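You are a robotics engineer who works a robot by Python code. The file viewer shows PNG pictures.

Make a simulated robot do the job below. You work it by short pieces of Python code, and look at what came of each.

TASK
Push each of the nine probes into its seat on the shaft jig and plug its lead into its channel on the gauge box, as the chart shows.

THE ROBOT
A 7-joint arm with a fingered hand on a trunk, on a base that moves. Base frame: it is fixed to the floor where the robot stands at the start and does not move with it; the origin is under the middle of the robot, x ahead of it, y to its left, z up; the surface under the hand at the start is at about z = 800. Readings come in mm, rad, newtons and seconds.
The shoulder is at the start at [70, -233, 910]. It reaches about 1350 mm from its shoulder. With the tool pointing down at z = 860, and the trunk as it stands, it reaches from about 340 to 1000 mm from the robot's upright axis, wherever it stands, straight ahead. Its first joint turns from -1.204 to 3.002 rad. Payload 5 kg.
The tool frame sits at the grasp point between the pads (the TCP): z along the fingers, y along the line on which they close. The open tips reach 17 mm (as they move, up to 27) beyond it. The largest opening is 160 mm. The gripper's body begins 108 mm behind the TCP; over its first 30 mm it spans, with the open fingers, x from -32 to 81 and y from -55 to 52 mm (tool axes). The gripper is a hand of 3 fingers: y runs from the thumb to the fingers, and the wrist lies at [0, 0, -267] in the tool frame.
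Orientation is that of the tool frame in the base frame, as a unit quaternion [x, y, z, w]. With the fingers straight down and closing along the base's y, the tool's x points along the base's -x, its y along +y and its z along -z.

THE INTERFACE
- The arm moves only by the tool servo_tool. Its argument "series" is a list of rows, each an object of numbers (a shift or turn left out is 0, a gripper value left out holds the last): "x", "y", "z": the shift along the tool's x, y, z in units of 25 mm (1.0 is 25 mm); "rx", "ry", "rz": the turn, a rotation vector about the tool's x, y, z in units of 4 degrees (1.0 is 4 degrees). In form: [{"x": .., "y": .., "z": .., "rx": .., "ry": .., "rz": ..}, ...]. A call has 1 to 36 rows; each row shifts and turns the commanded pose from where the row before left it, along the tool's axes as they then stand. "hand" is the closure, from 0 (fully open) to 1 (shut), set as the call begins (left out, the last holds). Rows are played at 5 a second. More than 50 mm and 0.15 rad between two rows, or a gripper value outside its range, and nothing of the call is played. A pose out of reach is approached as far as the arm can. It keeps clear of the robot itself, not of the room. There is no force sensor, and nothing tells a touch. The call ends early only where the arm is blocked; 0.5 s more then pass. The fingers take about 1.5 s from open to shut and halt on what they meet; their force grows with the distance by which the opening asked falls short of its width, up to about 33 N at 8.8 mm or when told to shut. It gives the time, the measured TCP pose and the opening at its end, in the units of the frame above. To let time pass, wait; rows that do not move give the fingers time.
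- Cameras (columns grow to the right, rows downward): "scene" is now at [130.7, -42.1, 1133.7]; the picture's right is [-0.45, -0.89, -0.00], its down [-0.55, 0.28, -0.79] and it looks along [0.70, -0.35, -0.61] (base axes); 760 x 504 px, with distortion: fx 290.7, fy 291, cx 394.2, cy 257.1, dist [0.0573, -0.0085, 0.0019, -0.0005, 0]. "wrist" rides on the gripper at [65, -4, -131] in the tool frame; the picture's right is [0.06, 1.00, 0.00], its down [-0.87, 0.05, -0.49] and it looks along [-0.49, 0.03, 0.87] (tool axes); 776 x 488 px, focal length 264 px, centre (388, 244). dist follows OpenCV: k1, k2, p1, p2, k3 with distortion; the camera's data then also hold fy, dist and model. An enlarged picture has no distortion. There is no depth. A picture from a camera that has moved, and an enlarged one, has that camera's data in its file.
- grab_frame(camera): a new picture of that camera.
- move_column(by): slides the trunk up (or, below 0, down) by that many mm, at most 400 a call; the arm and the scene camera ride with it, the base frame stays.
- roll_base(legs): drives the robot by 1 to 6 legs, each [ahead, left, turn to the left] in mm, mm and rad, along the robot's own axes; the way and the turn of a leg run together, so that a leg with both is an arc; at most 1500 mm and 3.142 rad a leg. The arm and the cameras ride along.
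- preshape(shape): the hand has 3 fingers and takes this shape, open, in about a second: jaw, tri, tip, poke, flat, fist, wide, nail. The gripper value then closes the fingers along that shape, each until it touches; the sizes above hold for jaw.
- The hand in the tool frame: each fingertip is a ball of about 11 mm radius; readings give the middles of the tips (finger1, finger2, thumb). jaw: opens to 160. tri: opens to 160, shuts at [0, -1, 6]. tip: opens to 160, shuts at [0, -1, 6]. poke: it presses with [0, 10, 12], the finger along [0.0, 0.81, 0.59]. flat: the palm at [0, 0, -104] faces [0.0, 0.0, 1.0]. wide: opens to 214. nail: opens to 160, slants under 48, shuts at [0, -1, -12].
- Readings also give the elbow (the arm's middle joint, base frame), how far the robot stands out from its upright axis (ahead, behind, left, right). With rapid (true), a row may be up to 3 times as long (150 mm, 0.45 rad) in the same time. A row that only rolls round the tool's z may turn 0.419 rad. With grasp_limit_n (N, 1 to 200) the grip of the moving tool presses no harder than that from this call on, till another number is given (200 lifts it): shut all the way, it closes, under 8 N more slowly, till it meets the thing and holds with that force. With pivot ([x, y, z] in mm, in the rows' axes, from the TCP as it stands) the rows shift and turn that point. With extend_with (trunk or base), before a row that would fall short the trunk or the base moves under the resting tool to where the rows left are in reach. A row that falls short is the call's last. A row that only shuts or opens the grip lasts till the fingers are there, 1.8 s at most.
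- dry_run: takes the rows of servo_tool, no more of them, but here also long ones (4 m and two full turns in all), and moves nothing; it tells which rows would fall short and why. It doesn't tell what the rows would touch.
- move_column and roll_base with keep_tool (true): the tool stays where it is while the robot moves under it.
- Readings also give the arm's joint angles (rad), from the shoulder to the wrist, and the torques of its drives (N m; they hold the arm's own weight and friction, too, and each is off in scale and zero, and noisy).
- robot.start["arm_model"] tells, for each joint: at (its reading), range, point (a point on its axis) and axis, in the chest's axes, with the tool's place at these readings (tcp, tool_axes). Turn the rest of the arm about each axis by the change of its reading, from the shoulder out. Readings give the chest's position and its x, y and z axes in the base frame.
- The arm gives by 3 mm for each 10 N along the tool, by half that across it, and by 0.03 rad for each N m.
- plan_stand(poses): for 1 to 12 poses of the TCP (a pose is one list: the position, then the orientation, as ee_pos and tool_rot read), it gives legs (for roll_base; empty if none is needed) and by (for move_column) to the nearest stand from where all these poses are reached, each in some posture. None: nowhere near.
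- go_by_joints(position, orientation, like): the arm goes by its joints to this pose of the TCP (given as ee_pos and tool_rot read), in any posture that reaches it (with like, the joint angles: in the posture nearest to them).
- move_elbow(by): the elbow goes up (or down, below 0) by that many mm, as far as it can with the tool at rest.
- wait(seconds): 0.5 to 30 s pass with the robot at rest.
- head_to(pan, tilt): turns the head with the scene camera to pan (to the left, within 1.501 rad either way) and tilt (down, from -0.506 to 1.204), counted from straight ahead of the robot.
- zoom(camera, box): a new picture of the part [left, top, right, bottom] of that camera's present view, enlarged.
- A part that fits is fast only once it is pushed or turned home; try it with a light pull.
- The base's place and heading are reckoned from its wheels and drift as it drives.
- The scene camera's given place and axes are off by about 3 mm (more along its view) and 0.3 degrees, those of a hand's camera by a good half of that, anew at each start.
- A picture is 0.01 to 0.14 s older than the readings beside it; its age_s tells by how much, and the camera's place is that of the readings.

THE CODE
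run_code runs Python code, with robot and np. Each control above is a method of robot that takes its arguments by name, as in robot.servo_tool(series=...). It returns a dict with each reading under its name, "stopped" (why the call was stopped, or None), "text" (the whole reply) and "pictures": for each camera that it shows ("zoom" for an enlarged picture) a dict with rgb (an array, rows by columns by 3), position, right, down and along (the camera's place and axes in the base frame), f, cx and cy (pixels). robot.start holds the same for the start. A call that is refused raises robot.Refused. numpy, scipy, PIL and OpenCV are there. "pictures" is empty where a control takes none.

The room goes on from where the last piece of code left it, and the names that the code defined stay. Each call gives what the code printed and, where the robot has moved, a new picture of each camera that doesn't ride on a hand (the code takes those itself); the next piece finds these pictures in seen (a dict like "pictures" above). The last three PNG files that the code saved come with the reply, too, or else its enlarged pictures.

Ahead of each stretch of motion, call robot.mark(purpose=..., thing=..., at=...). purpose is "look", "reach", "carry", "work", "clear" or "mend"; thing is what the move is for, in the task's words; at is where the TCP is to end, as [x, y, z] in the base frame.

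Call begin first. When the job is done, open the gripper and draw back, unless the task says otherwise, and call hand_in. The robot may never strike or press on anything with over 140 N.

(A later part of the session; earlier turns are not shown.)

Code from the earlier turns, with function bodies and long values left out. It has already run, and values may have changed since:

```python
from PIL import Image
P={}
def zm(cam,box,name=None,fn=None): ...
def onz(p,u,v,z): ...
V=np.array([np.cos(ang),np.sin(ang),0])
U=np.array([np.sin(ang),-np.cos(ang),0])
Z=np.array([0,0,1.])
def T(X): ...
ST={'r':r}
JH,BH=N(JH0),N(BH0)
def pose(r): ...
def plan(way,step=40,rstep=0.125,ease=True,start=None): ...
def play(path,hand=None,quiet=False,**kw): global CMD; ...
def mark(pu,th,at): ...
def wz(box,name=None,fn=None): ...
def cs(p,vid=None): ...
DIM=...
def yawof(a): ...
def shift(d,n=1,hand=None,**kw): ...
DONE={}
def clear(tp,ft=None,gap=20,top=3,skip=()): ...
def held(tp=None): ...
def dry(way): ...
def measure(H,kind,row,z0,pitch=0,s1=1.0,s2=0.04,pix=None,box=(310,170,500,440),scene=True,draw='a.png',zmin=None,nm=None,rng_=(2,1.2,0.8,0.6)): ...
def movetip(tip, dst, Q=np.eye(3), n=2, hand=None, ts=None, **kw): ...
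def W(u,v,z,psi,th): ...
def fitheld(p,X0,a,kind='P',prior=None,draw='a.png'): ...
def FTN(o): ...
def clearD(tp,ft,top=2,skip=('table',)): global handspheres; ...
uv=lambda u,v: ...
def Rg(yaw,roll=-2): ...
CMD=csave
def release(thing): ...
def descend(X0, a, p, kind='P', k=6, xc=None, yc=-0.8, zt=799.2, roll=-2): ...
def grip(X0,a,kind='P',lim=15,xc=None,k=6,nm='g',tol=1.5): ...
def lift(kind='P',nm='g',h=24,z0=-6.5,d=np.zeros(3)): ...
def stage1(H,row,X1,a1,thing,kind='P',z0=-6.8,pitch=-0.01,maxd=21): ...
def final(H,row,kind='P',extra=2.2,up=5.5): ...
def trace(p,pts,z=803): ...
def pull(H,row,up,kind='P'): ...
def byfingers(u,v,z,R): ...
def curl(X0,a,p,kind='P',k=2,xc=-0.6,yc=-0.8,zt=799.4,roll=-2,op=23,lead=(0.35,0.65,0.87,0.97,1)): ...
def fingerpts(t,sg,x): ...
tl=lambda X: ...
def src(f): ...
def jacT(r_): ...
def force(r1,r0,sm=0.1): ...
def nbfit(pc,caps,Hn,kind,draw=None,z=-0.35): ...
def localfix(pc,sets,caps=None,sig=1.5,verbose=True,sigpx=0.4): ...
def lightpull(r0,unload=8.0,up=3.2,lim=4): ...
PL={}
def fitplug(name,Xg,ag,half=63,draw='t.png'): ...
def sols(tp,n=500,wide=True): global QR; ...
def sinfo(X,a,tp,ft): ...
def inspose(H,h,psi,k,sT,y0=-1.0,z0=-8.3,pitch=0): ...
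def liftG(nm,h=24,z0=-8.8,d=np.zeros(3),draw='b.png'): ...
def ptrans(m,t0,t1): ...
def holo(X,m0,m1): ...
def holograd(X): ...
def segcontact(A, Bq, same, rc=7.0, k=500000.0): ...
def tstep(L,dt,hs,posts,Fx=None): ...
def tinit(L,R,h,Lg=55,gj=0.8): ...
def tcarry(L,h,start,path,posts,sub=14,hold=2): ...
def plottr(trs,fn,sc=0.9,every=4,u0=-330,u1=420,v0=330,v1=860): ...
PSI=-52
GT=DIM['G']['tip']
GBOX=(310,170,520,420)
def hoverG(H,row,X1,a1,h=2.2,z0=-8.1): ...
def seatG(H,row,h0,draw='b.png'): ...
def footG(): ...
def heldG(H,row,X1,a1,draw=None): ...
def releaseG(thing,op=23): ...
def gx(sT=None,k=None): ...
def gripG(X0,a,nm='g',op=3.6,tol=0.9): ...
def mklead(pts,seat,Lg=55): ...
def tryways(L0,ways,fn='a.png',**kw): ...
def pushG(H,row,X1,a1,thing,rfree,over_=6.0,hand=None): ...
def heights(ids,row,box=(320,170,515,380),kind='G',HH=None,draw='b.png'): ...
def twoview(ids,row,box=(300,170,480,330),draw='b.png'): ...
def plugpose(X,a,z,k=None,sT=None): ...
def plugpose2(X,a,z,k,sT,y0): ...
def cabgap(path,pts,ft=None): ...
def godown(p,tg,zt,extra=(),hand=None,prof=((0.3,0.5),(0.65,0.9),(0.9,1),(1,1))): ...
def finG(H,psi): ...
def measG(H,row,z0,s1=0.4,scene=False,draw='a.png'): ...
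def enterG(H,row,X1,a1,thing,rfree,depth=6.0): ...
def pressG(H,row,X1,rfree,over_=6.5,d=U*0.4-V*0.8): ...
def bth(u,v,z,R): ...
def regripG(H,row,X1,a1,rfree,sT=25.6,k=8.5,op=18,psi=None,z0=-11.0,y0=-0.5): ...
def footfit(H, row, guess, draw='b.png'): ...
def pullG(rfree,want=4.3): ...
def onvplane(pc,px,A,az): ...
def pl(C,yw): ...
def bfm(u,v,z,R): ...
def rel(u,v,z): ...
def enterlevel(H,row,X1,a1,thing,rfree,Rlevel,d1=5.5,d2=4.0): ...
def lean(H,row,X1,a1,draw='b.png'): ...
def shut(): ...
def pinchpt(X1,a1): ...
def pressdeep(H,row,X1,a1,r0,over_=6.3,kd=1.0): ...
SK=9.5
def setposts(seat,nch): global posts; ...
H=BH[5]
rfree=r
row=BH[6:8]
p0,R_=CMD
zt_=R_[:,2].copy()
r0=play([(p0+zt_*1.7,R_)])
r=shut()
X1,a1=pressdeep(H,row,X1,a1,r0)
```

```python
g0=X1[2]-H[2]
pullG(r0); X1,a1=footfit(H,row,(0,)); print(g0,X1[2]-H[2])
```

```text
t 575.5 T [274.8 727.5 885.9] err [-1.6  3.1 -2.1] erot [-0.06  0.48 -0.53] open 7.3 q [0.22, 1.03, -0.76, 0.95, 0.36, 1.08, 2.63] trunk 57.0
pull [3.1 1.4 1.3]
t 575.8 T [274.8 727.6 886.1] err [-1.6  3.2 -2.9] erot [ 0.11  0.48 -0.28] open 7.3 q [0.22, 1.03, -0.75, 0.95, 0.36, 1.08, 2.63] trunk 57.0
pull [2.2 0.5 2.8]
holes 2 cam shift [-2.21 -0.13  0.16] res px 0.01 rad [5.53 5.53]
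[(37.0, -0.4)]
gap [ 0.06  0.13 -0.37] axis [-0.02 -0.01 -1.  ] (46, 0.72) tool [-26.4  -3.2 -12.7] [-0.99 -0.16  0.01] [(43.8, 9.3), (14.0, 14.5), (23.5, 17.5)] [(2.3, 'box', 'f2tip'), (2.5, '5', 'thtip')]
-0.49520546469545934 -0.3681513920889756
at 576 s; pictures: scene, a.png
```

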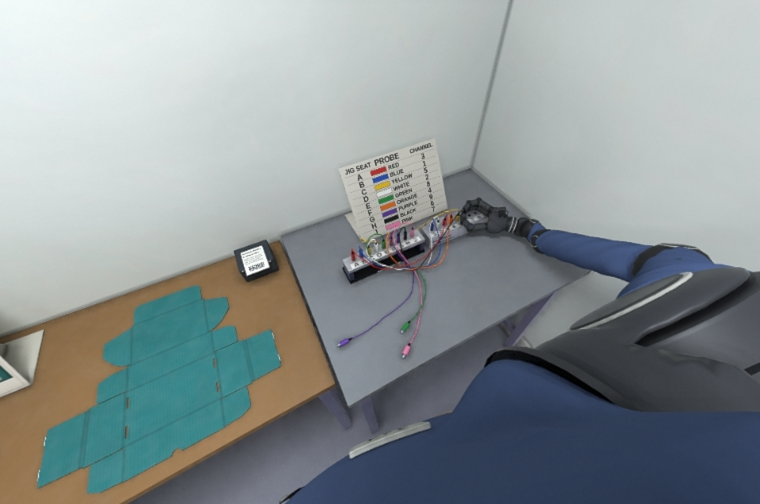

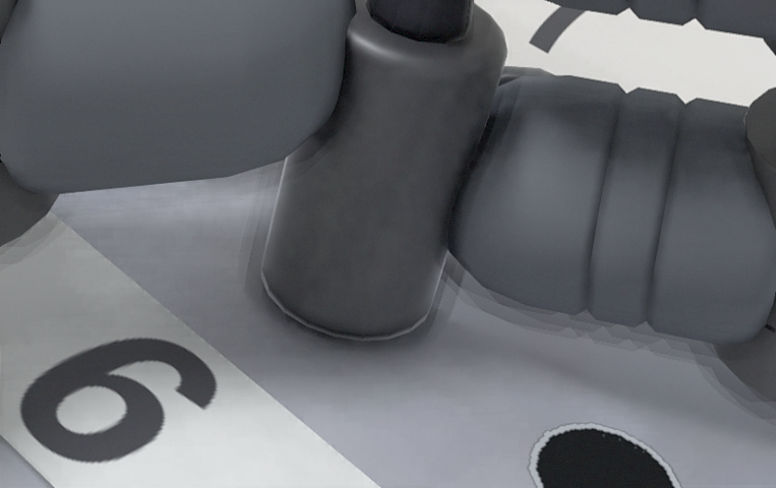

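```python
r=shift(Z*0.7);print(force(r,r0)[0])
X1,a1=footfit(H,row,(0,));g1=X1[2]-H[2];print(g0,g1)
if g1<0.3:
    DONE['6']=(H.copy(),'G')
    r=releaseG('plug of the black lead',op=19);print(r['fingertips'],r['opening'])
    p=zm('scene',[320,195,510,370],'ov','a.png')
    p=zm('scene',[390,200,490,290],'ov2','b.png')
```

```text
t 576.2 T [274.9 727.6 886.2] err [-1.5  3.2 -3.5] erot [ 0.14  0.6  -0.37] open 7.3 q [0.22, 1.03, -0.75, 0.95, 0.36, 1.08, 2.63] trunk 57.0
[ 2.2 -0.2  6.7]
holes 2 cam shift [-2.28 -0.19  0.18] res px 0.02 rad [5.53 5.52]
[(37.8, -0.3)]
gap [ 0.06  0.12 -0.32] axis [-0.02 -0.01 -1.  ] (48, 0.71) tool [-26.5  -3.1 -12.7] [-0.99 -0.16  0.01] [(43.9, 9.3), (14.1, 14.5), (23.6, 17.5)] [(2.4, 'box', 'f2tip'), (2.5, '5', 'thtip')]
-0.49520546469545934 -0.31898559120315895
t 577.7 T [299.1 698.4 908.7] err [-1.5  3.3 -1. ] erot [ 0.01  0.34 -0.37] open 18.7 q [0.14, 1.09, -0.68, 1.0, 0.38, 1.09, 2.66] trunk 57.0
[[15.4, 19.7, -11.4], [-15.1, 20.1, -12.1], [-0.4, -21.6, -13.6]] 18.7
at 578 s; pictures: scene, a.png, b.png
```

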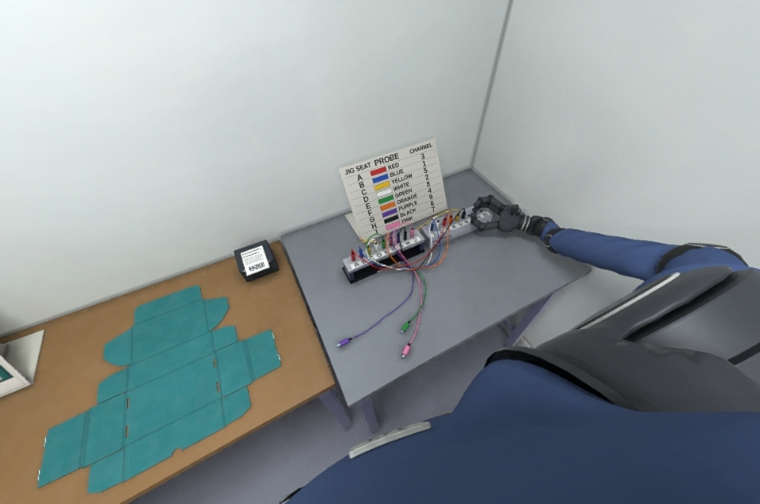

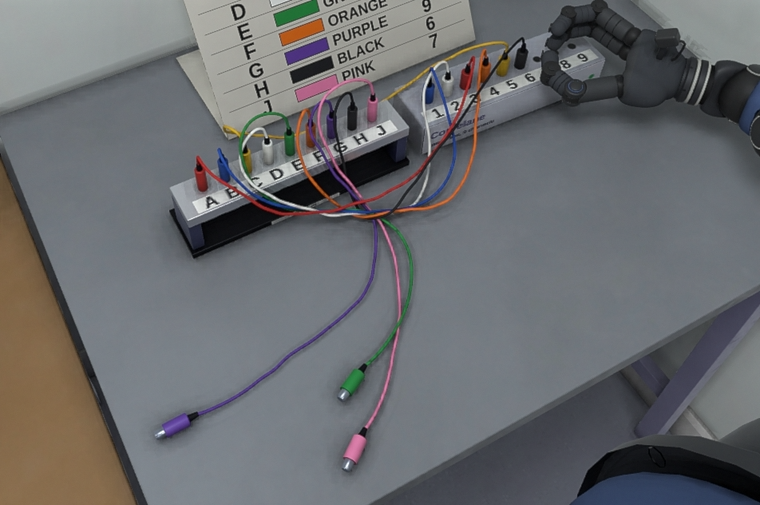

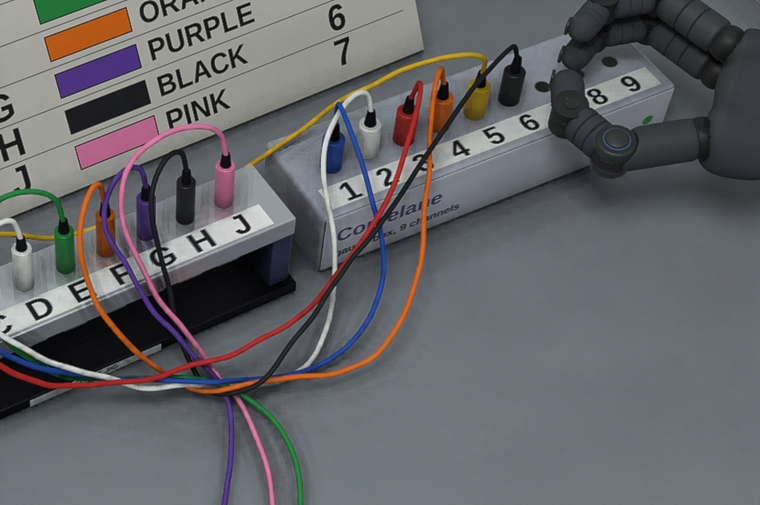

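```python
ims=[fitplug(n,*PL[n]) for n in ['pink','green']]
Image.fromarray(np.hstack(ims)).save('a.png')
X,a=PL['pink']; hv=plugpose(X,a,829); yw=yawof(a)+SK;print(T(hv[0]),yw)
hv2=(hv[0]+Z*45+U*12,Rg(yw))
wayA=[W(300,640,940,-55,72),W(170,500,970,-85,35),W(-40,410,940,-120,8),hv2,hv]
pathA=plan(wayA,rstep=0.14);print(len(pathA));print(dry(pathA[:36]))
hv2=(hv[0]+Z*45+U*12,Rg(yw-8))
wayB=[W(302,645,940,-38,72),W(190,545,970,12,32),W(50,470,965,90,8),W(-100,410,925,165,0),hv2,hv]
pathB=plan(wayB,rstep=0.146);print(len(pathB));print(dry(wayB))
```

```text
pink centre [-187.   372.9  808.3] yaw -145.2 (90, 0.88) {'ring0': -0.33, 'ring1': -0.04, 'ring2': 0.31, 'sec0': -0.12, 'sec1': -0.15, 'sec2': 0.03}
green centre [-150.6  440.3  808.3] yaw -154.2 (90, 0.57) {'ring0': -0.4, 'ring1': -0.08, 'ring2': 0.15, 'sec0': -0.35, 'sec1': -0.06, 'sec2': 0.03}
[-178.69  378.89  829.  ] -135.67479880476563
22
would fall short: row 11, 12, 13, 14, 15, 16, 17, 18, 19 (row 11: joint 5, 7 at its end (1 is at the shoulder); short by 18.0 mm and 0.07 rad; another posture of the arm reaches the last pose; with extend_with the robot looks for a place from which the rows are in reach)
fingertips at the last pose, as now bent (base frame): [[411.0, 19.0, 841.0], [399.0, 46.0, 842.0], [443.0, 50.0, 841.0]]
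39
every row is in reach
fingertips at the last pose, as now bent (base frame): [[411.0, 19.0, 841.0], [398.0, 46.0, 842.0], [443.0, 50.0, 842.0]]
at 578 s; pictures: scene, t.png, a.png
```

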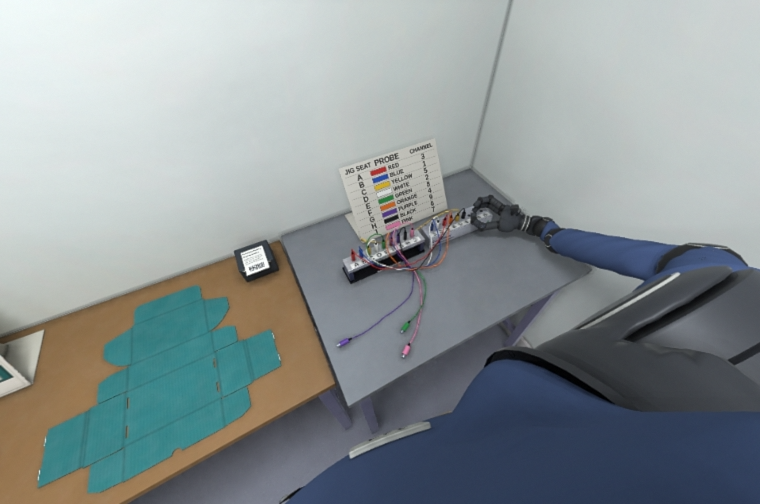

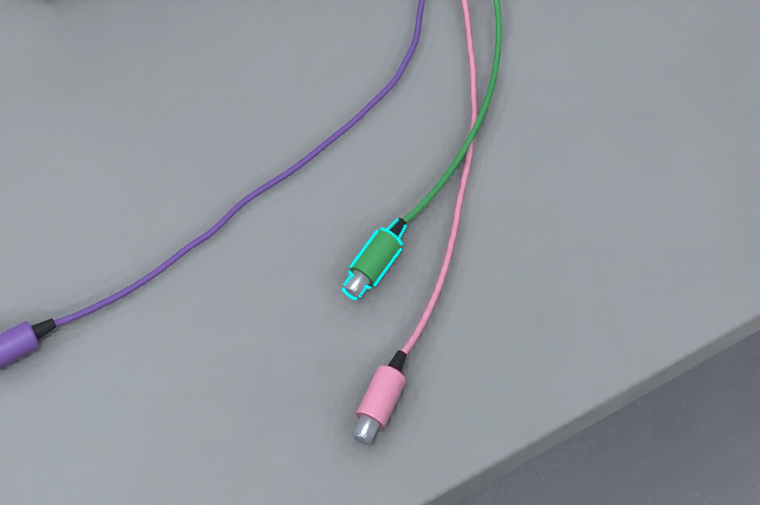

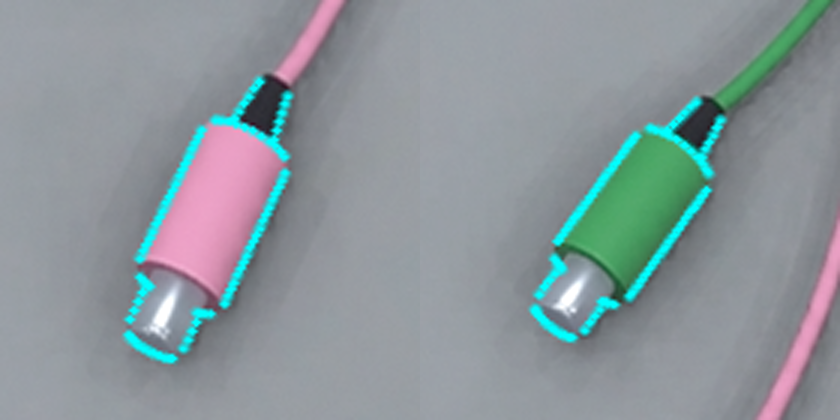

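```python
am=robot.start['arm_model'];print([j['range'] for j in am['joints']] if 'joints' in am else am)
hv2=(hv[0]+Z*45+U*12,Rg(yw+6))
for nm,w in {'late':[W(300,640,940,-45,72),W(170,510,970,-45,35),W(-40,420,950,-70,8),W(-130,385,905,-110,0)],
          'lean':[W(300,640,940,-52,80),W(170,510,980,-65,60),W(-40,420,960,-90,35),W(-130,385,905,-120,10)],
          'early':[W(300,630,950,-60,60),W(190,500,970,-100,15),W(-20,410,940,-125,0)]}.items():
    pa=plan(w+[hv2,hv],rstep=0.14);print(nm,len(pa),dry(pa[:36])[:260])
```

```text
{'at': [2.8976, 0.24208, -2.55656, 1.52489, -1.46154, 1.2315, 0.65572], 'range': [[-1.15192, 2.96706], [-0.40143, 2.56563], [-2.56563, 2.56563], [0.03491, 2.51327], [-1.46608, 1.46608], [-2.00713, 2.00713], [-3.00197, 3.00197]], 'point': [[67.2, -142.7, 1.1], [67.2, -230.6, 1.4], [106.2, -270.6, 160.4], [229.0, -343.6, 528.5], [597.2, -131.0, 552.1], [651.7, -201.5, 521.5], [652.3, -201.6, 466.5]], 'axis': [[0.0, -1.0, 0.0028], [0.9711, -0.0007, -0.2385], [0.2316, -0.2371, 0.9435], [-0.4885, 0.8103, 0.3236], [0.1927, -0.2615, 0.9458], [0.7926, 0.6097, 0.007], [0.0108, -0.0025, -0.9999]], 'slides': [False, False, False, False, False, False, False], 'tcp': [654.6, -202.2, 254.8], 'tool_axes': [[-0.9999, 0.0001, -0.0108], [0.0001, 1.0, -0.0025], [0.0108, -0.0025, -0.9999]]}
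late 24 would fall short: row 12, 13, 14, 15, 16, 17, 18, 19, 20, 21, 22 (row 12: joint 5, 7 at its end (1 is at the shoulder); short by 15.0 mm and 0.035 rad; another posture of the arm reaches the last pose; with extend_with the robot looks for a place from which th
lean 22 would fall short: row 13, 14, 15, 16, 17, 18, 19, 20 (row 13: joint 4, 7 at its end (1 is at the shoulder); short by 10.0 mm and 0.035 rad; another posture of the arm reaches the last pose; with extend_with the robot looks for a place from which the rows are i
early 25 would fall short: row 11, 12, 13, 14, 15, 16, 17, 18, 19 (row 11: joint 5, 7 at its end (1 is at the shoulder); short by 10.0 mm and 0.052 rad; another posture of the arm reaches the last pose; with extend_with the robot looks for a place from which the rows a
at 578 s; pictures: scene
```

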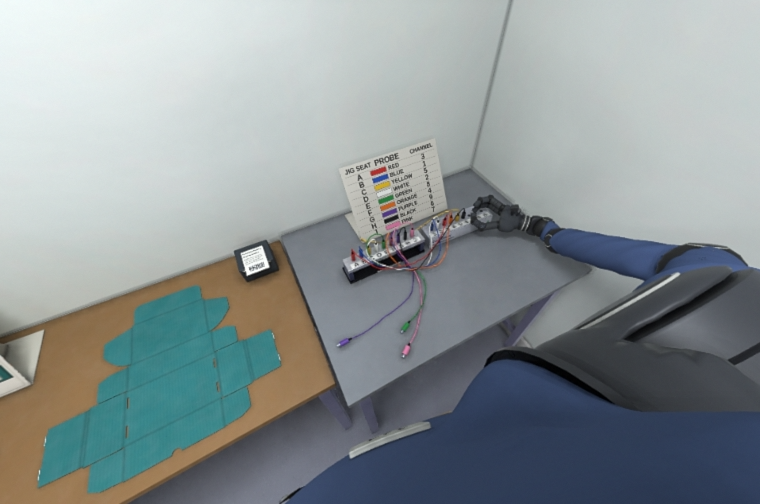

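```python
X,a=PL['pink'];hv=plugpose(X,a,829);yw=yawof(a)+SK+360
hv2=(hv[0]+Z*42+U*14+V*4,Rg(yw-20))
way=[W(303,645,940,-33,72),W(195,545,972,22,38),W(50,470,965,95,10),W(-90,412,920,160,0),hv2]
path=plan(way,rstep=0.146);print(len(path));print(dry(path[:36])[:100])
print([clear(x,FTN(23),top=1)[0] for x in path[:10]])
assert len(path)<=36
mark('reach','plug of the pink lead',hv[0]-Z*30)
r=play(path,hand=1-23/160)
r=play(plan([hv],step=15,rstep=0.12,ease=False))
p=wz((290,150,520,350)); X,a=fitheld(p,X,a,'G'); print(T(X-a*14.4),yawof(a),r['fingertips'])
```

```text
36
every row is in reach
fingertips at the last pose, as now bent (base frame): [[402.0, 9.0, 883.0], [
[(30.9, 'box', 'f2tip'), (33.8, 'wall', 'wrist'), (19.6, 'wall', 'wrist'), (9.0, 'wall', 'wrist'), (4.5, 'wall', 'wrist'), (10.1, 'wall', 'wrist'), (24.4, 'wall', 'wrist'), (46.3, 'wall', 'wrist'), (74.4, 'wall', 'wrist'), (99.0, 'table', 'f2tip')]
t 586.4 T [-166.1  385.4  871.6] err [-1.4  2.5  0.6] erot [ 0.26  0.36 -0.29] open 21.5 q [1.39, 0.87, -2.11, 2.33, -1.14, -0.52, -0.63] trunk 57.0
t 587.6 T [-181.9  383.2  829.5] err [-3.2  4.3  0.5] erot [ 0.23  0.26 -0.19] open 21.5 q [1.33, 0.81, -2.14, 2.26, -1.09, -0.58, -0.98] trunk 57.0
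centre in tool [-11.58   3.41  22.26] [-0.99 -0.17 -0.  ] tcp [-181.6  382.8  830.4] (88, 0.98) {'ring0': 0.03, 'ring1': -0.03, 'ring2': 0.01, 'sec0': -0.06, 'sec1': 0.06, 'sec2': -0.14}
[-187.07  371.82  808.27] -145.3618430765576 [[15.7, 21.9, -11.2], [-14.8, 22.5, -11.8], [0.6, -24.9, -12.8]]
at 588 s; pictures: scene, a.png
```

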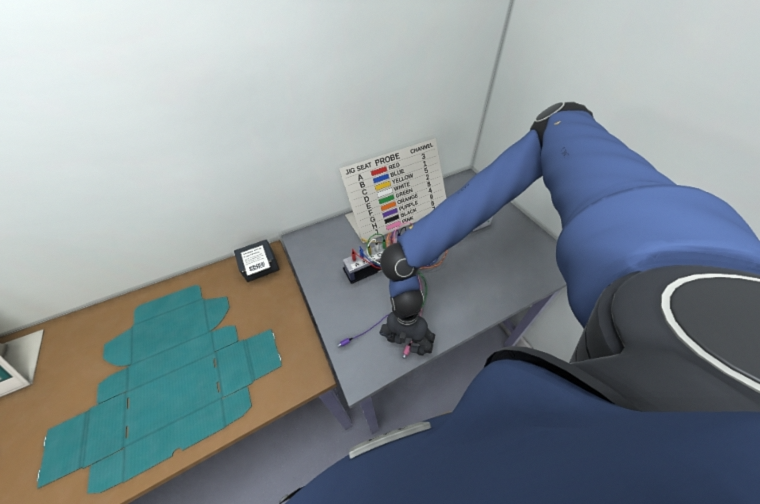

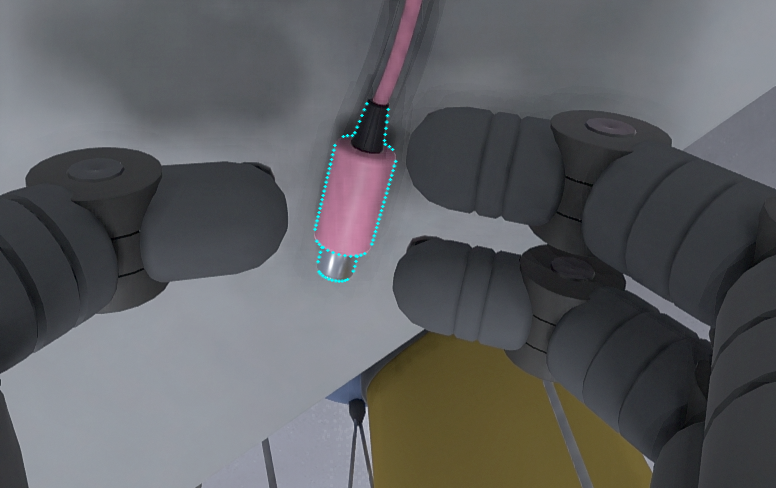

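```python
r=descend(X,a,p,'G',k=SK,xc=gx()[0],yc=gx()[1],zt=799.1)
p=wz((310,150,500,340)); X,a=fitheld(p,X,a,'G'); print(gx(),r['fingertips'])
c=ST['h'][0]-ST['h'][1]*DIM['G']['L']/2
if abs(c[0]-gx()[0])<2.5 and abs(c[1]-gx()[1])<2.5:
    X,a=gripG(X,a,'k',op=3.2)
    mark('carry','plug of the pink lead',BH[6]+Z*45)
    X,a=liftG('k',z0=-8.5)
```

```text
descend [  3.3  -4.6 -30.9] [-0.2 -0.3  0. ]
t 588.7 T [-178.2  379.2  799.1] err [-2.8  4.9  1. ] erot [ 0.18  0.34 -0.21] open 21.5 q [1.29, 0.81, -2.16, 2.22, -1.03, -0.6, -1.04] trunk 57.0
centre in tool [-10.13  -1.7   -9.69] [-0.98 -0.17 -0.  ] tcp [-177.6  378.9  798.5] (89, 0.92) {'ring0': 0.04, 'ring1': 0.31, 'ring2': -0.33, 'sec0': -0.16, 'sec1': 0.03, 'sec2': -0.23}
(np.float64(-10.750513056755823), np.float64(-1.5990189038813865)) [[15.7, 21.9, -11.2], [-14.8, 22.5, -11.8], [0.6, -24.9, -12.8]]
centre in tool [-10.12  -1.7   -9.69] [-0.98 -0.17 -0.  ] tcp [-177.6  378.9  798.5] (89, 0.9) {'ring0': 0.05, 'ring1': 0.31, 'ring2': -0.3, 'sec0': -0.17, 'sec1': 0.02, 'sec2': -0.23}
t 590.4 T [-179.1  377.9  797.7] err [-3.8  3.6 -0.2] erot [ 0.1   0.48 -0.21] open 7.0 q [1.29, 0.8, -2.16, 2.22, -1.03, -0.6, -1.04] trunk 57.0
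[0. 0. 0.] -0.2 [[14.8, 11.7, -12.2], [-15.0, 13.9, -12.1], [0.6, -15.8, -13.4]] [-0.3  0.4  0.2]
centre in tool [-10.25  -0.61  -9.96] [-0.99 -0.12 -0.  ] tcp [-179.   377.4  798.3] (55, 0.93) {'ring0': 0.07, 'ring1': 0.09, 'ring2': -0.19, 'sec0': -0.14, 'sec1': 0.08}
s,r of tips [(40.7, 9.6), (11.4, 15.1), (23.4, 16.7)]
t 591.5 T [-177.9  379.4  822.8] err [-2.5  5.2  0.9] erot [ 0.32  0.43 -0.2 ] open 6.5 q [1.32, 0.81, -2.15, 2.26, -1.07, -0.58, -1.0] trunk 57.0
[[16.1, 12.1, -10.9], [-14.9, 13.4, -10.7], [0.6, -15.8, -13.4]]
centre in tool [-11.1   -0.81  -8.34] [-0.99 -0.11  0.03] (52, 1.0) {'ring0': -0.0, 'ring2': -0.01, 'sec0': -0.05, 'sec1': 0.02} px [333.4 267.7]
[(42.9, 10.1), (12.2, 14.7), (24.6, 16.9)]
at 592 s; pictures: scene, a.png, b.png
```

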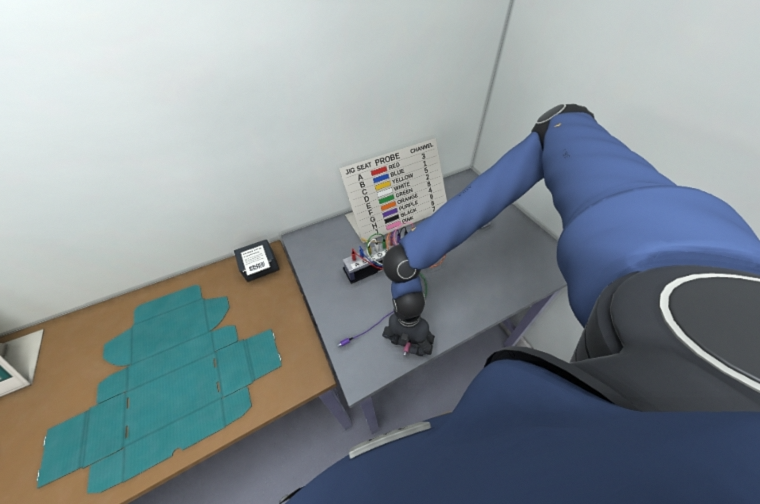

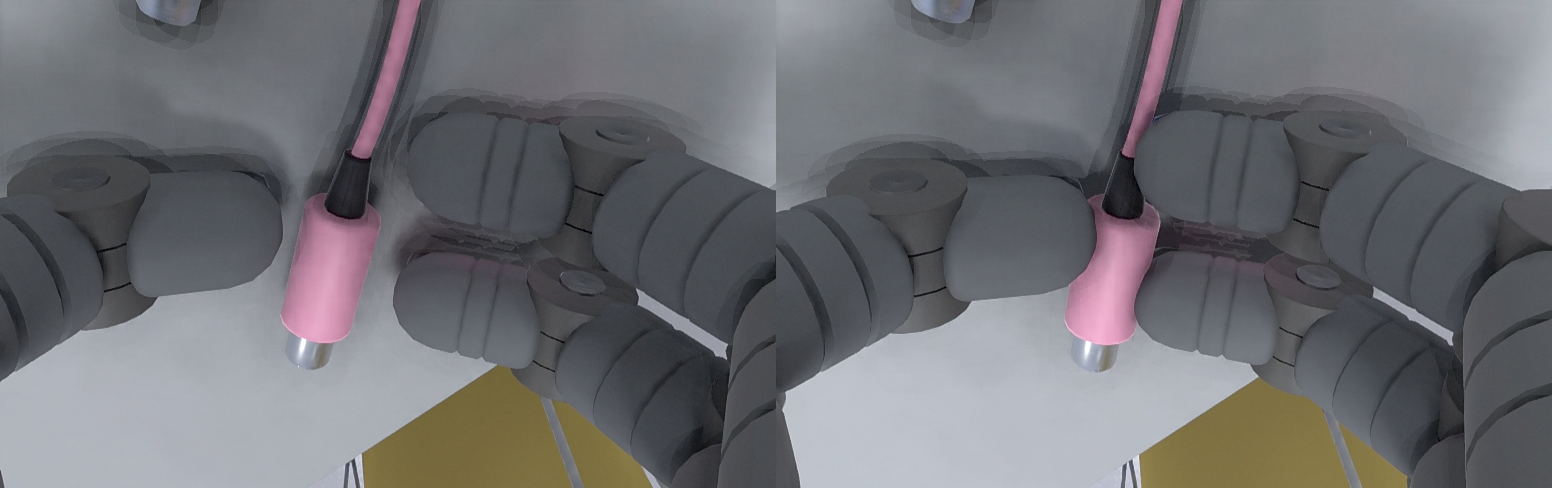

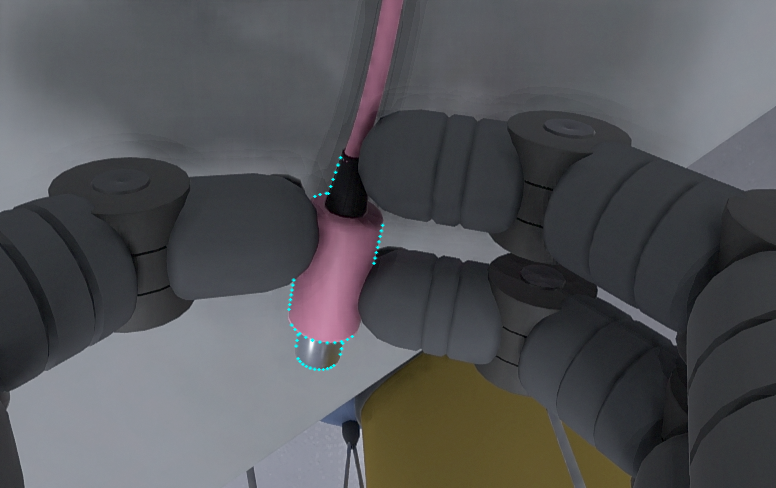

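```python
s=cs(P['ov'],'s2')
pix=[(352,80,962),(326,95,945),(321,135,895),(345,175,845),(375,210,810),(392,250,803),(400,295,803),(395,345,803),(385,395,808)]
pts=[T(JH[8])+Z*47]+[T(onz(s,*q)) for q in pix]
pt,Rt=pose(ST['r']);Xh,ah=held((pt,Rt));pts.append(T(Xh-ah*41));print(np.round(pts))
grn=np.array([T(onz(s,*q,803)) for q in [(385,218),(405,238),(412,275),(403,320),(385,345),(365,366)]]);print(grn.round())
setposts(8,6);L0=mklead(pts,8)
H=BH[6];row=BH[6:9];Hu=T(H)[0]
fin=[W(Hu-48,650,978,-22,58),W(Hu-6,708,955,-49,85)]+finG(H,PSI)
ways={'low':[W(-125,372,865,205,0),W(-15,385,905,168,0),W(95,435,955,110,5),W(180,530,992,40,25)]+fin,
      'high':[W(-150,395,890,205,0),W(-60,425,955,165,0),W(60,470,990,105,6),W(170,545,1000,38,26)]+fin}
tryways(L0,ways,u0=-260,u1=490)
```

```text
[[  40.  719.  925.]
 [   9.  722.  962.]
 [ -23.  729.  945.]
 [ -39.  714.  895.]
 [ -24.  677.  845.]
 [  -5.  632.  810.]
 [ -16.  572.  803.]
 [ -42.  512.  803.]
 [ -83.  458.  803.]
 [-127.  409.  808.]
 [-166.  389.  832.]]
[[   3.  619.  803.]
 [   9.  579.  803.]
 [ -14.  528.  803.]
 [ -57.  481.  803.]
 [ -93.  463.  803.]
 [-127.  452.  803.]]
len 582.0
low 39 twist -127.0 hand gap [46, 44, 41, 37, 33, 27, 17, 6, 3, 2, 2, 2] ten 8.7 (18.9, '6', 'thtip')
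high 39 twist -190.0 hand gap [47, 45, 43, 40, 35, 30, 22, 8, 3, 2, 2, 2] ten 9.4 (18.9, '6', 'thtip')
at 592 s; pictures: a.png
```

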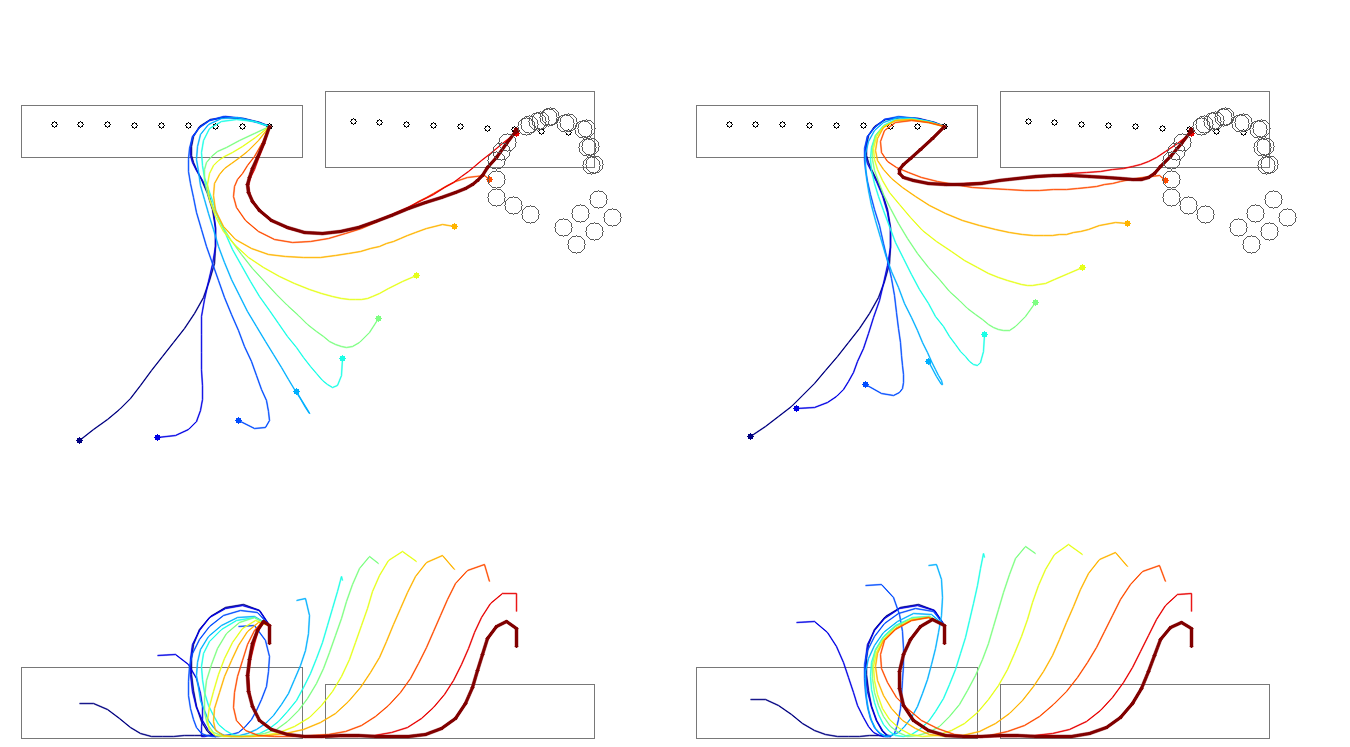

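```python
way=ways['low']
path=plan(way[:-1],rstep=0.147);print(len(path))
if len(path)>36: path=plan(way[:-2],rstep=0.147);rest=way[-2:]
else: rest=way[-1:]
print(len(path),dry(path[:36])[:60]);cl=[clear(x,FTN(6),top=1)[0] for x in path[2:]];print(sorted(cl)[:4])
assert len(path)<=36 and min(c[0] for c in cl)>15
mark('carry','plug of the pink lead',way[-1][0])
r=play(path);print(r['fingertips'])
p=zm('scene',[330,190,520,370],'ov','b.png')
p=wz(GBOX,'w');Image.fromarray(p['rgb']).save('a.png')
```

```text
38
37 every row is in reach
fingertips at the last pose, as now be
[(35.0, 'wall', 'wrist'), (37.1, 'wall', 'wrist'), (38.0, 'wall', 'wrist'), (41.7, 'wall', 'wrist')]
Traceback (most recent call last):
  File "code336", line 6, in <module>
    assert len(path)<=36 and min(c[0] for c in cl)>15
           ^^^^^^^^^^^^^^^^^^^^^^^^^^^^^^^^^^^^^^^^^^
AssertionError
at 592 s; pictures: scene
```

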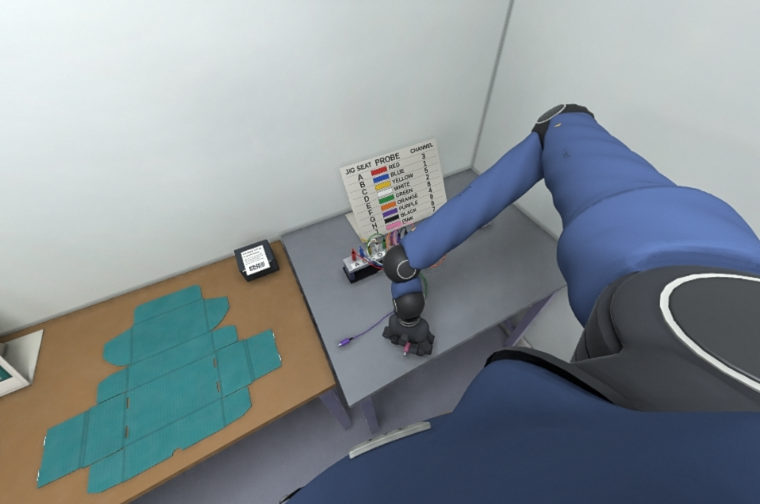

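```python
w1=way[:5]+[W(Hu-12,702,958,-45,80)]
path=plan(w1,rstep=0.147)
print(len(path),dry(path[:36])[:60]);cl=[clear(x,FTN(6),top=1)[0] for x in path[2:]];print(sorted(cl)[:4])
assert len(path)<=36 and min(c[0] for c in cl)>15
mark('carry','plug of the pink lead',way[-1][0])
r=play(path);print(r['fingertips'])
p=zm('scene',[330,190,520,370],'ov','b.png')
p=wz(GBOX,'w');Image.fromarray(p['rgb']).save('a.png')
```

```text
37 every row is in reach
fingertips at the last pose, as now be
[(35.4, 'wall', 'wrist'), (36.8, 'wall', 'wrist'), (37.5, 'wall', 'wrist'), (39.4, 'wall', 'wrist')]
Traceback (most recent call last):
  File "code337", line 4, in <module>
    assert len(path)<=36 and min(c[0] for c in cl)>15
           ^^^^^^^^^^^^^^^^^^^^^^^^^^^^^^^^^^^^^^^^^^
AssertionError
at 592 s; pictures: scene
```

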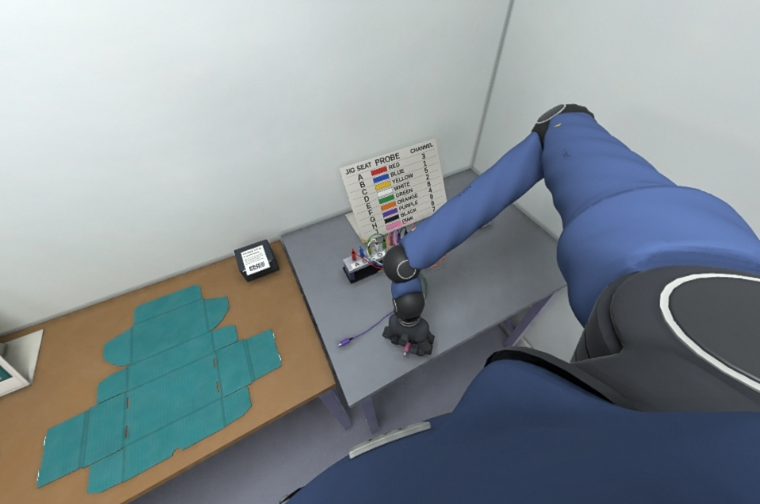

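```python
for e in [W(Hu-16,696,960,-42,77),W(Hu-20,690,962,-39,74)]:
    path=plan(way[:5]+[e],rstep=0.147)
    if len(path)<=36: break
print(len(path),dry(path[:36])[:60]);cl=[clear(x,FTN(6),top=1)[0] for x in path[2:]];print(sorted(cl)[:4])
assert len(path)<=36 and min(c[0] for c in cl)>15
mark('carry','plug of the pink lead',way[-1][0])
r=play(path);print(r['fingertips'])
p=zm('scene',[330,190,520,370],'ov','b.png')
p=wz(GBOX,'w');Image.fromarray(p['rgb']).save('a.png')
```

```text
36 every row is in reach
fingertips at the last pose, as now be
[(35.0, 'wall', 'wrist'), (35.0, 'wall', 'wrist'), (36.0, 'wall', 'wrist'), (39.3, 'wall', 'wrist')]
t 599.7 T [295.3 698.7 958.4] err [-0.4  2.7 -1.6] erot [0.15 0.39 0.05] open 6.5 q [0.34, 1.29, -0.95, 1.14, 0.16, 1.05, 2.7] trunk 57.0
[[14.9, 11.9, -12.0], [-14.8, 14.3, -12.1], [0.6, -15.8, -13.4]]
at 600 s; pictures: scene, b.png, a.png
```

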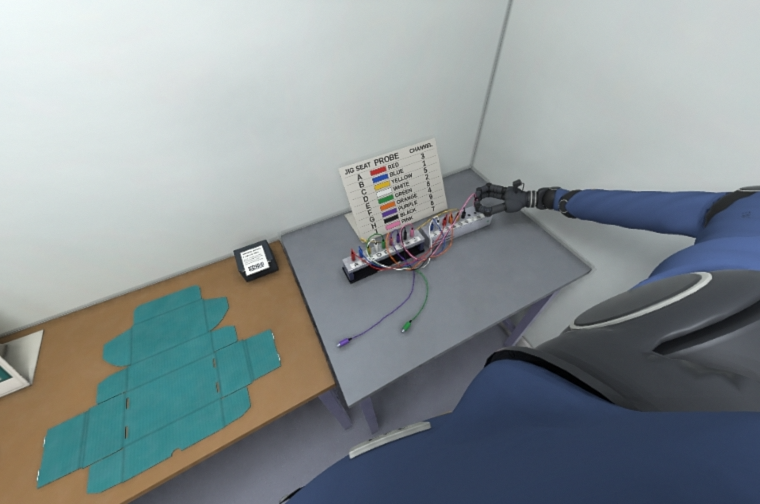

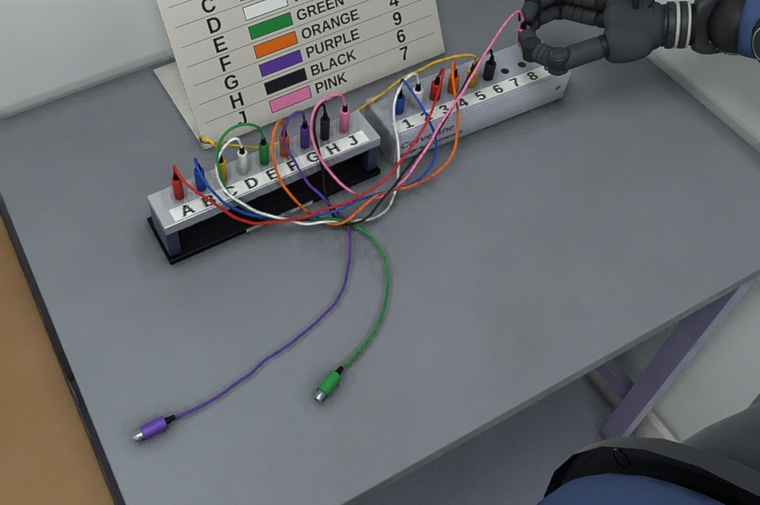

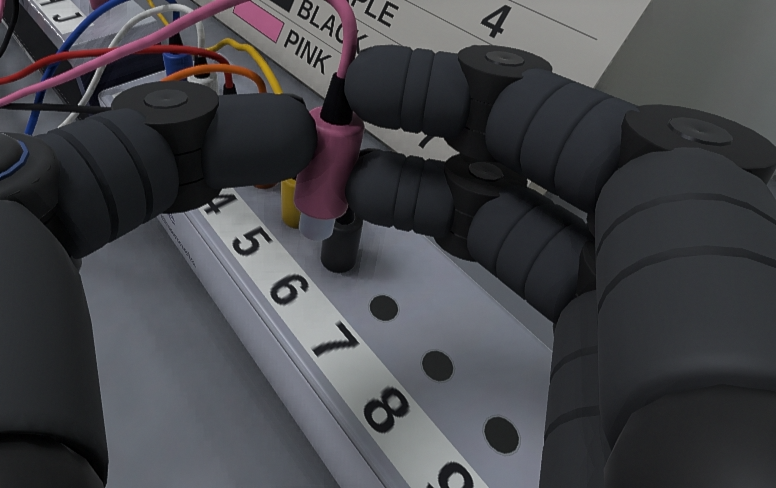

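```python
path=plan(finG(H,PSI),step=22,rstep=0.1,ease=False);print(len(path),[clearD(x,FTN(6),top=1)[0] for x in path])
r=play(path);rfree=r;row=BH[6:9]
X1,a1=measure(H,'G',row,-8.3,pitch=0,s1=0.6,s2=0.08,box=GBOX)
print(sinfo(X1,a1,ST['tp'],ST['r']['fingertips']))
```

```text
5 [(37.9, 'wall', 'wrist'), (42.1, 'wall', 'wrist'), (33.2, '6', 'thtip'), (22.2, '6', 'thtip'), (12.5, '6', 'thtip')]
t 601.6 T [306.7 724.3 905. ] err [-1.8  2.8 -0.6] erot [ 0.28  0.33 -0.07] open 6.4 q [0.19, 1.06, -0.67, 0.96, 0.28, 1.08, 2.62] trunk 57.0
holes 3 cam shift [-2.27  0.41  0.85] res px 0.38 rad [5.56 5.57 5.56]
holes 1 cam shift [-0.11  0.22  0.07] res px 0.02 rad [5.33]
(50, 0.88) tool [-24.6   -2.18  -7.98] [-0.99 -0.1   0.01] tip-hole [-0.34  1.14  8.64] axis [ 0.01  0.   -1.  ] {'ring0': -0.04, 'ring1': 0.43, 'ring2': 0.03, 'sec0': -0.11, 'sec1': 0.06}
(90, 0.83) tool [-24.7   -2.2   -8.05] [-0.99 -0.1  -0.01] tip-hole [-0.16  0.85  8.54] axis [ 0.02 -0.02 -1.  ] {'ring0': -0.03, 'ring1': 0.45, 'ring2': -0.26, 'sec0': -0.1, 'sec1': 0.07}
[(40.8, 11.0), (11.5, 16.0), (23.8, 17.0)]
at 602 s; pictures: scene, a.png
```

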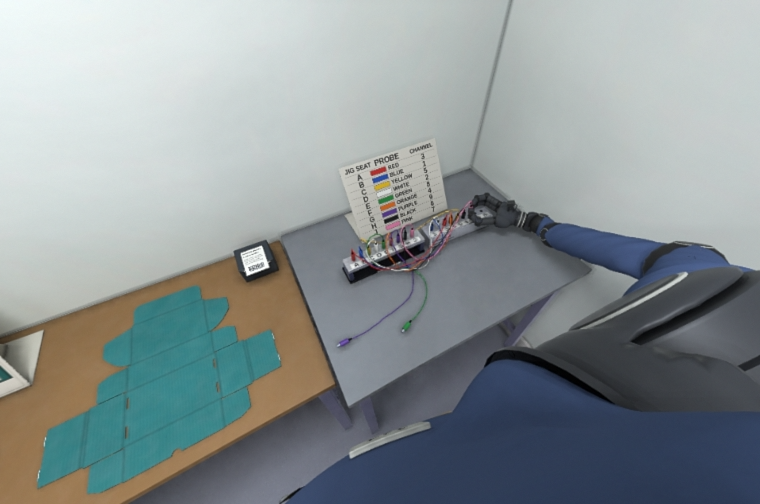

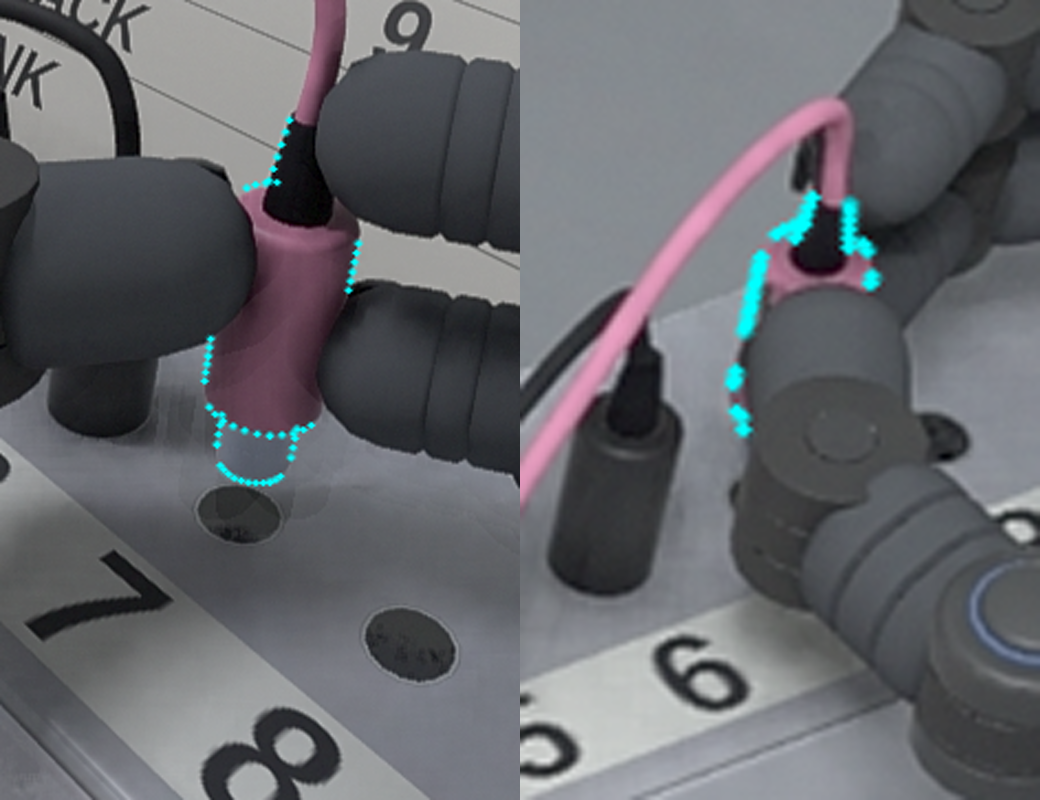

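```python
Rlevel=CMD[1].copy();tip=X1+a1*GT
r=movetip(tip,H+Z*1.8-V*0.3,np.eye(3),n=2);rfree=r
row=BH[7:9]
X1,a1=measure(H,'G',row,-8.2,pitch=-0.0,s1=0.6,s2=0.06,box=GBOX,draw='c.png')
X1,a1=enterlevel(H,row,X1,a1,'plug of the pink lead',rfree,Rlevel)
pinchpt(X1,a1)
```

```text
t 603.2 T [307.2 722.3 897.9] err [-1.4  1.9 -1. ] erot [0.31 0.26 0.01] open 6.4 q [0.19, 1.05, -0.68, 0.94, 0.27, 1.09, 2.62] trunk 57.0
holes 2 cam shift [-1.56  0.55  0.03] res px 0.25 rad [5.55 5.57]
holes 1 cam shift [-0.04  0.3   0.19] res px 0.03 rad [5.17]
(52, 0.83) tool [-24.58  -2.19  -8.13] [-0.99 -0.1  -0.  ] tip-hole [ 0.17 -0.6   2.79] axis [ 0.02 -0.01 -1.  ] {'ring0': -0.04, 'ring1': 0.45, 'ring2': 0.08, 'sec0': -0.08, 'sec1': 0.17}
(87, 0.78) tool [-24.42  -2.17  -8.35] [-0.99 -0.1  -0.01] tip-hole [ 0.37 -0.87  2.95] axis [ 0.02 -0.02 -1.  ] {'ring0': -0.0, 'ring1': 0.54, 'ring2': -0.06, 'sec0': -0.1, 'sec1': 0.08}
t 604.5 T [306.9 724.3 888.6] err [-1.9  3.6  2.2] erot [0.39 0.11 0.01] open 5.3 q [0.21, 1.03, -0.69, 0.91, 0.26, 1.11, 2.6] trunk 57.0
[ 0.1  2.4 -9.5] [[15.2, 11.9, -11.0], [-15.4, 14.4, -11.6], [-0.3, -16.1, -13.1]]
holes 2 cam shift [-0.64 -0.18  0.86] res px 0.04 rad [5.52 5.51]
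[(25.7, 2.3), (32.4, 4.7), (32.4, 4.6), (32.4, 4.6), (25.5, 9.5)]
gap [-0.11  0.02  4.66] axis [ 0.02  0.   -1.  ] (38, 0.82) tool [-24.   -2.2  -8.1] [-1.   -0.09  0.01] [(40.3, 10.7), (10.1, 16.1), (22.3, 16.8)] [(4.0, 'box', 'f2tip'), (5.2, '6', 'thtip')]
axis at the pinch [-4.  -0.3 -8.3]
at 604 s; pictures: scene, c.png, a.png
```

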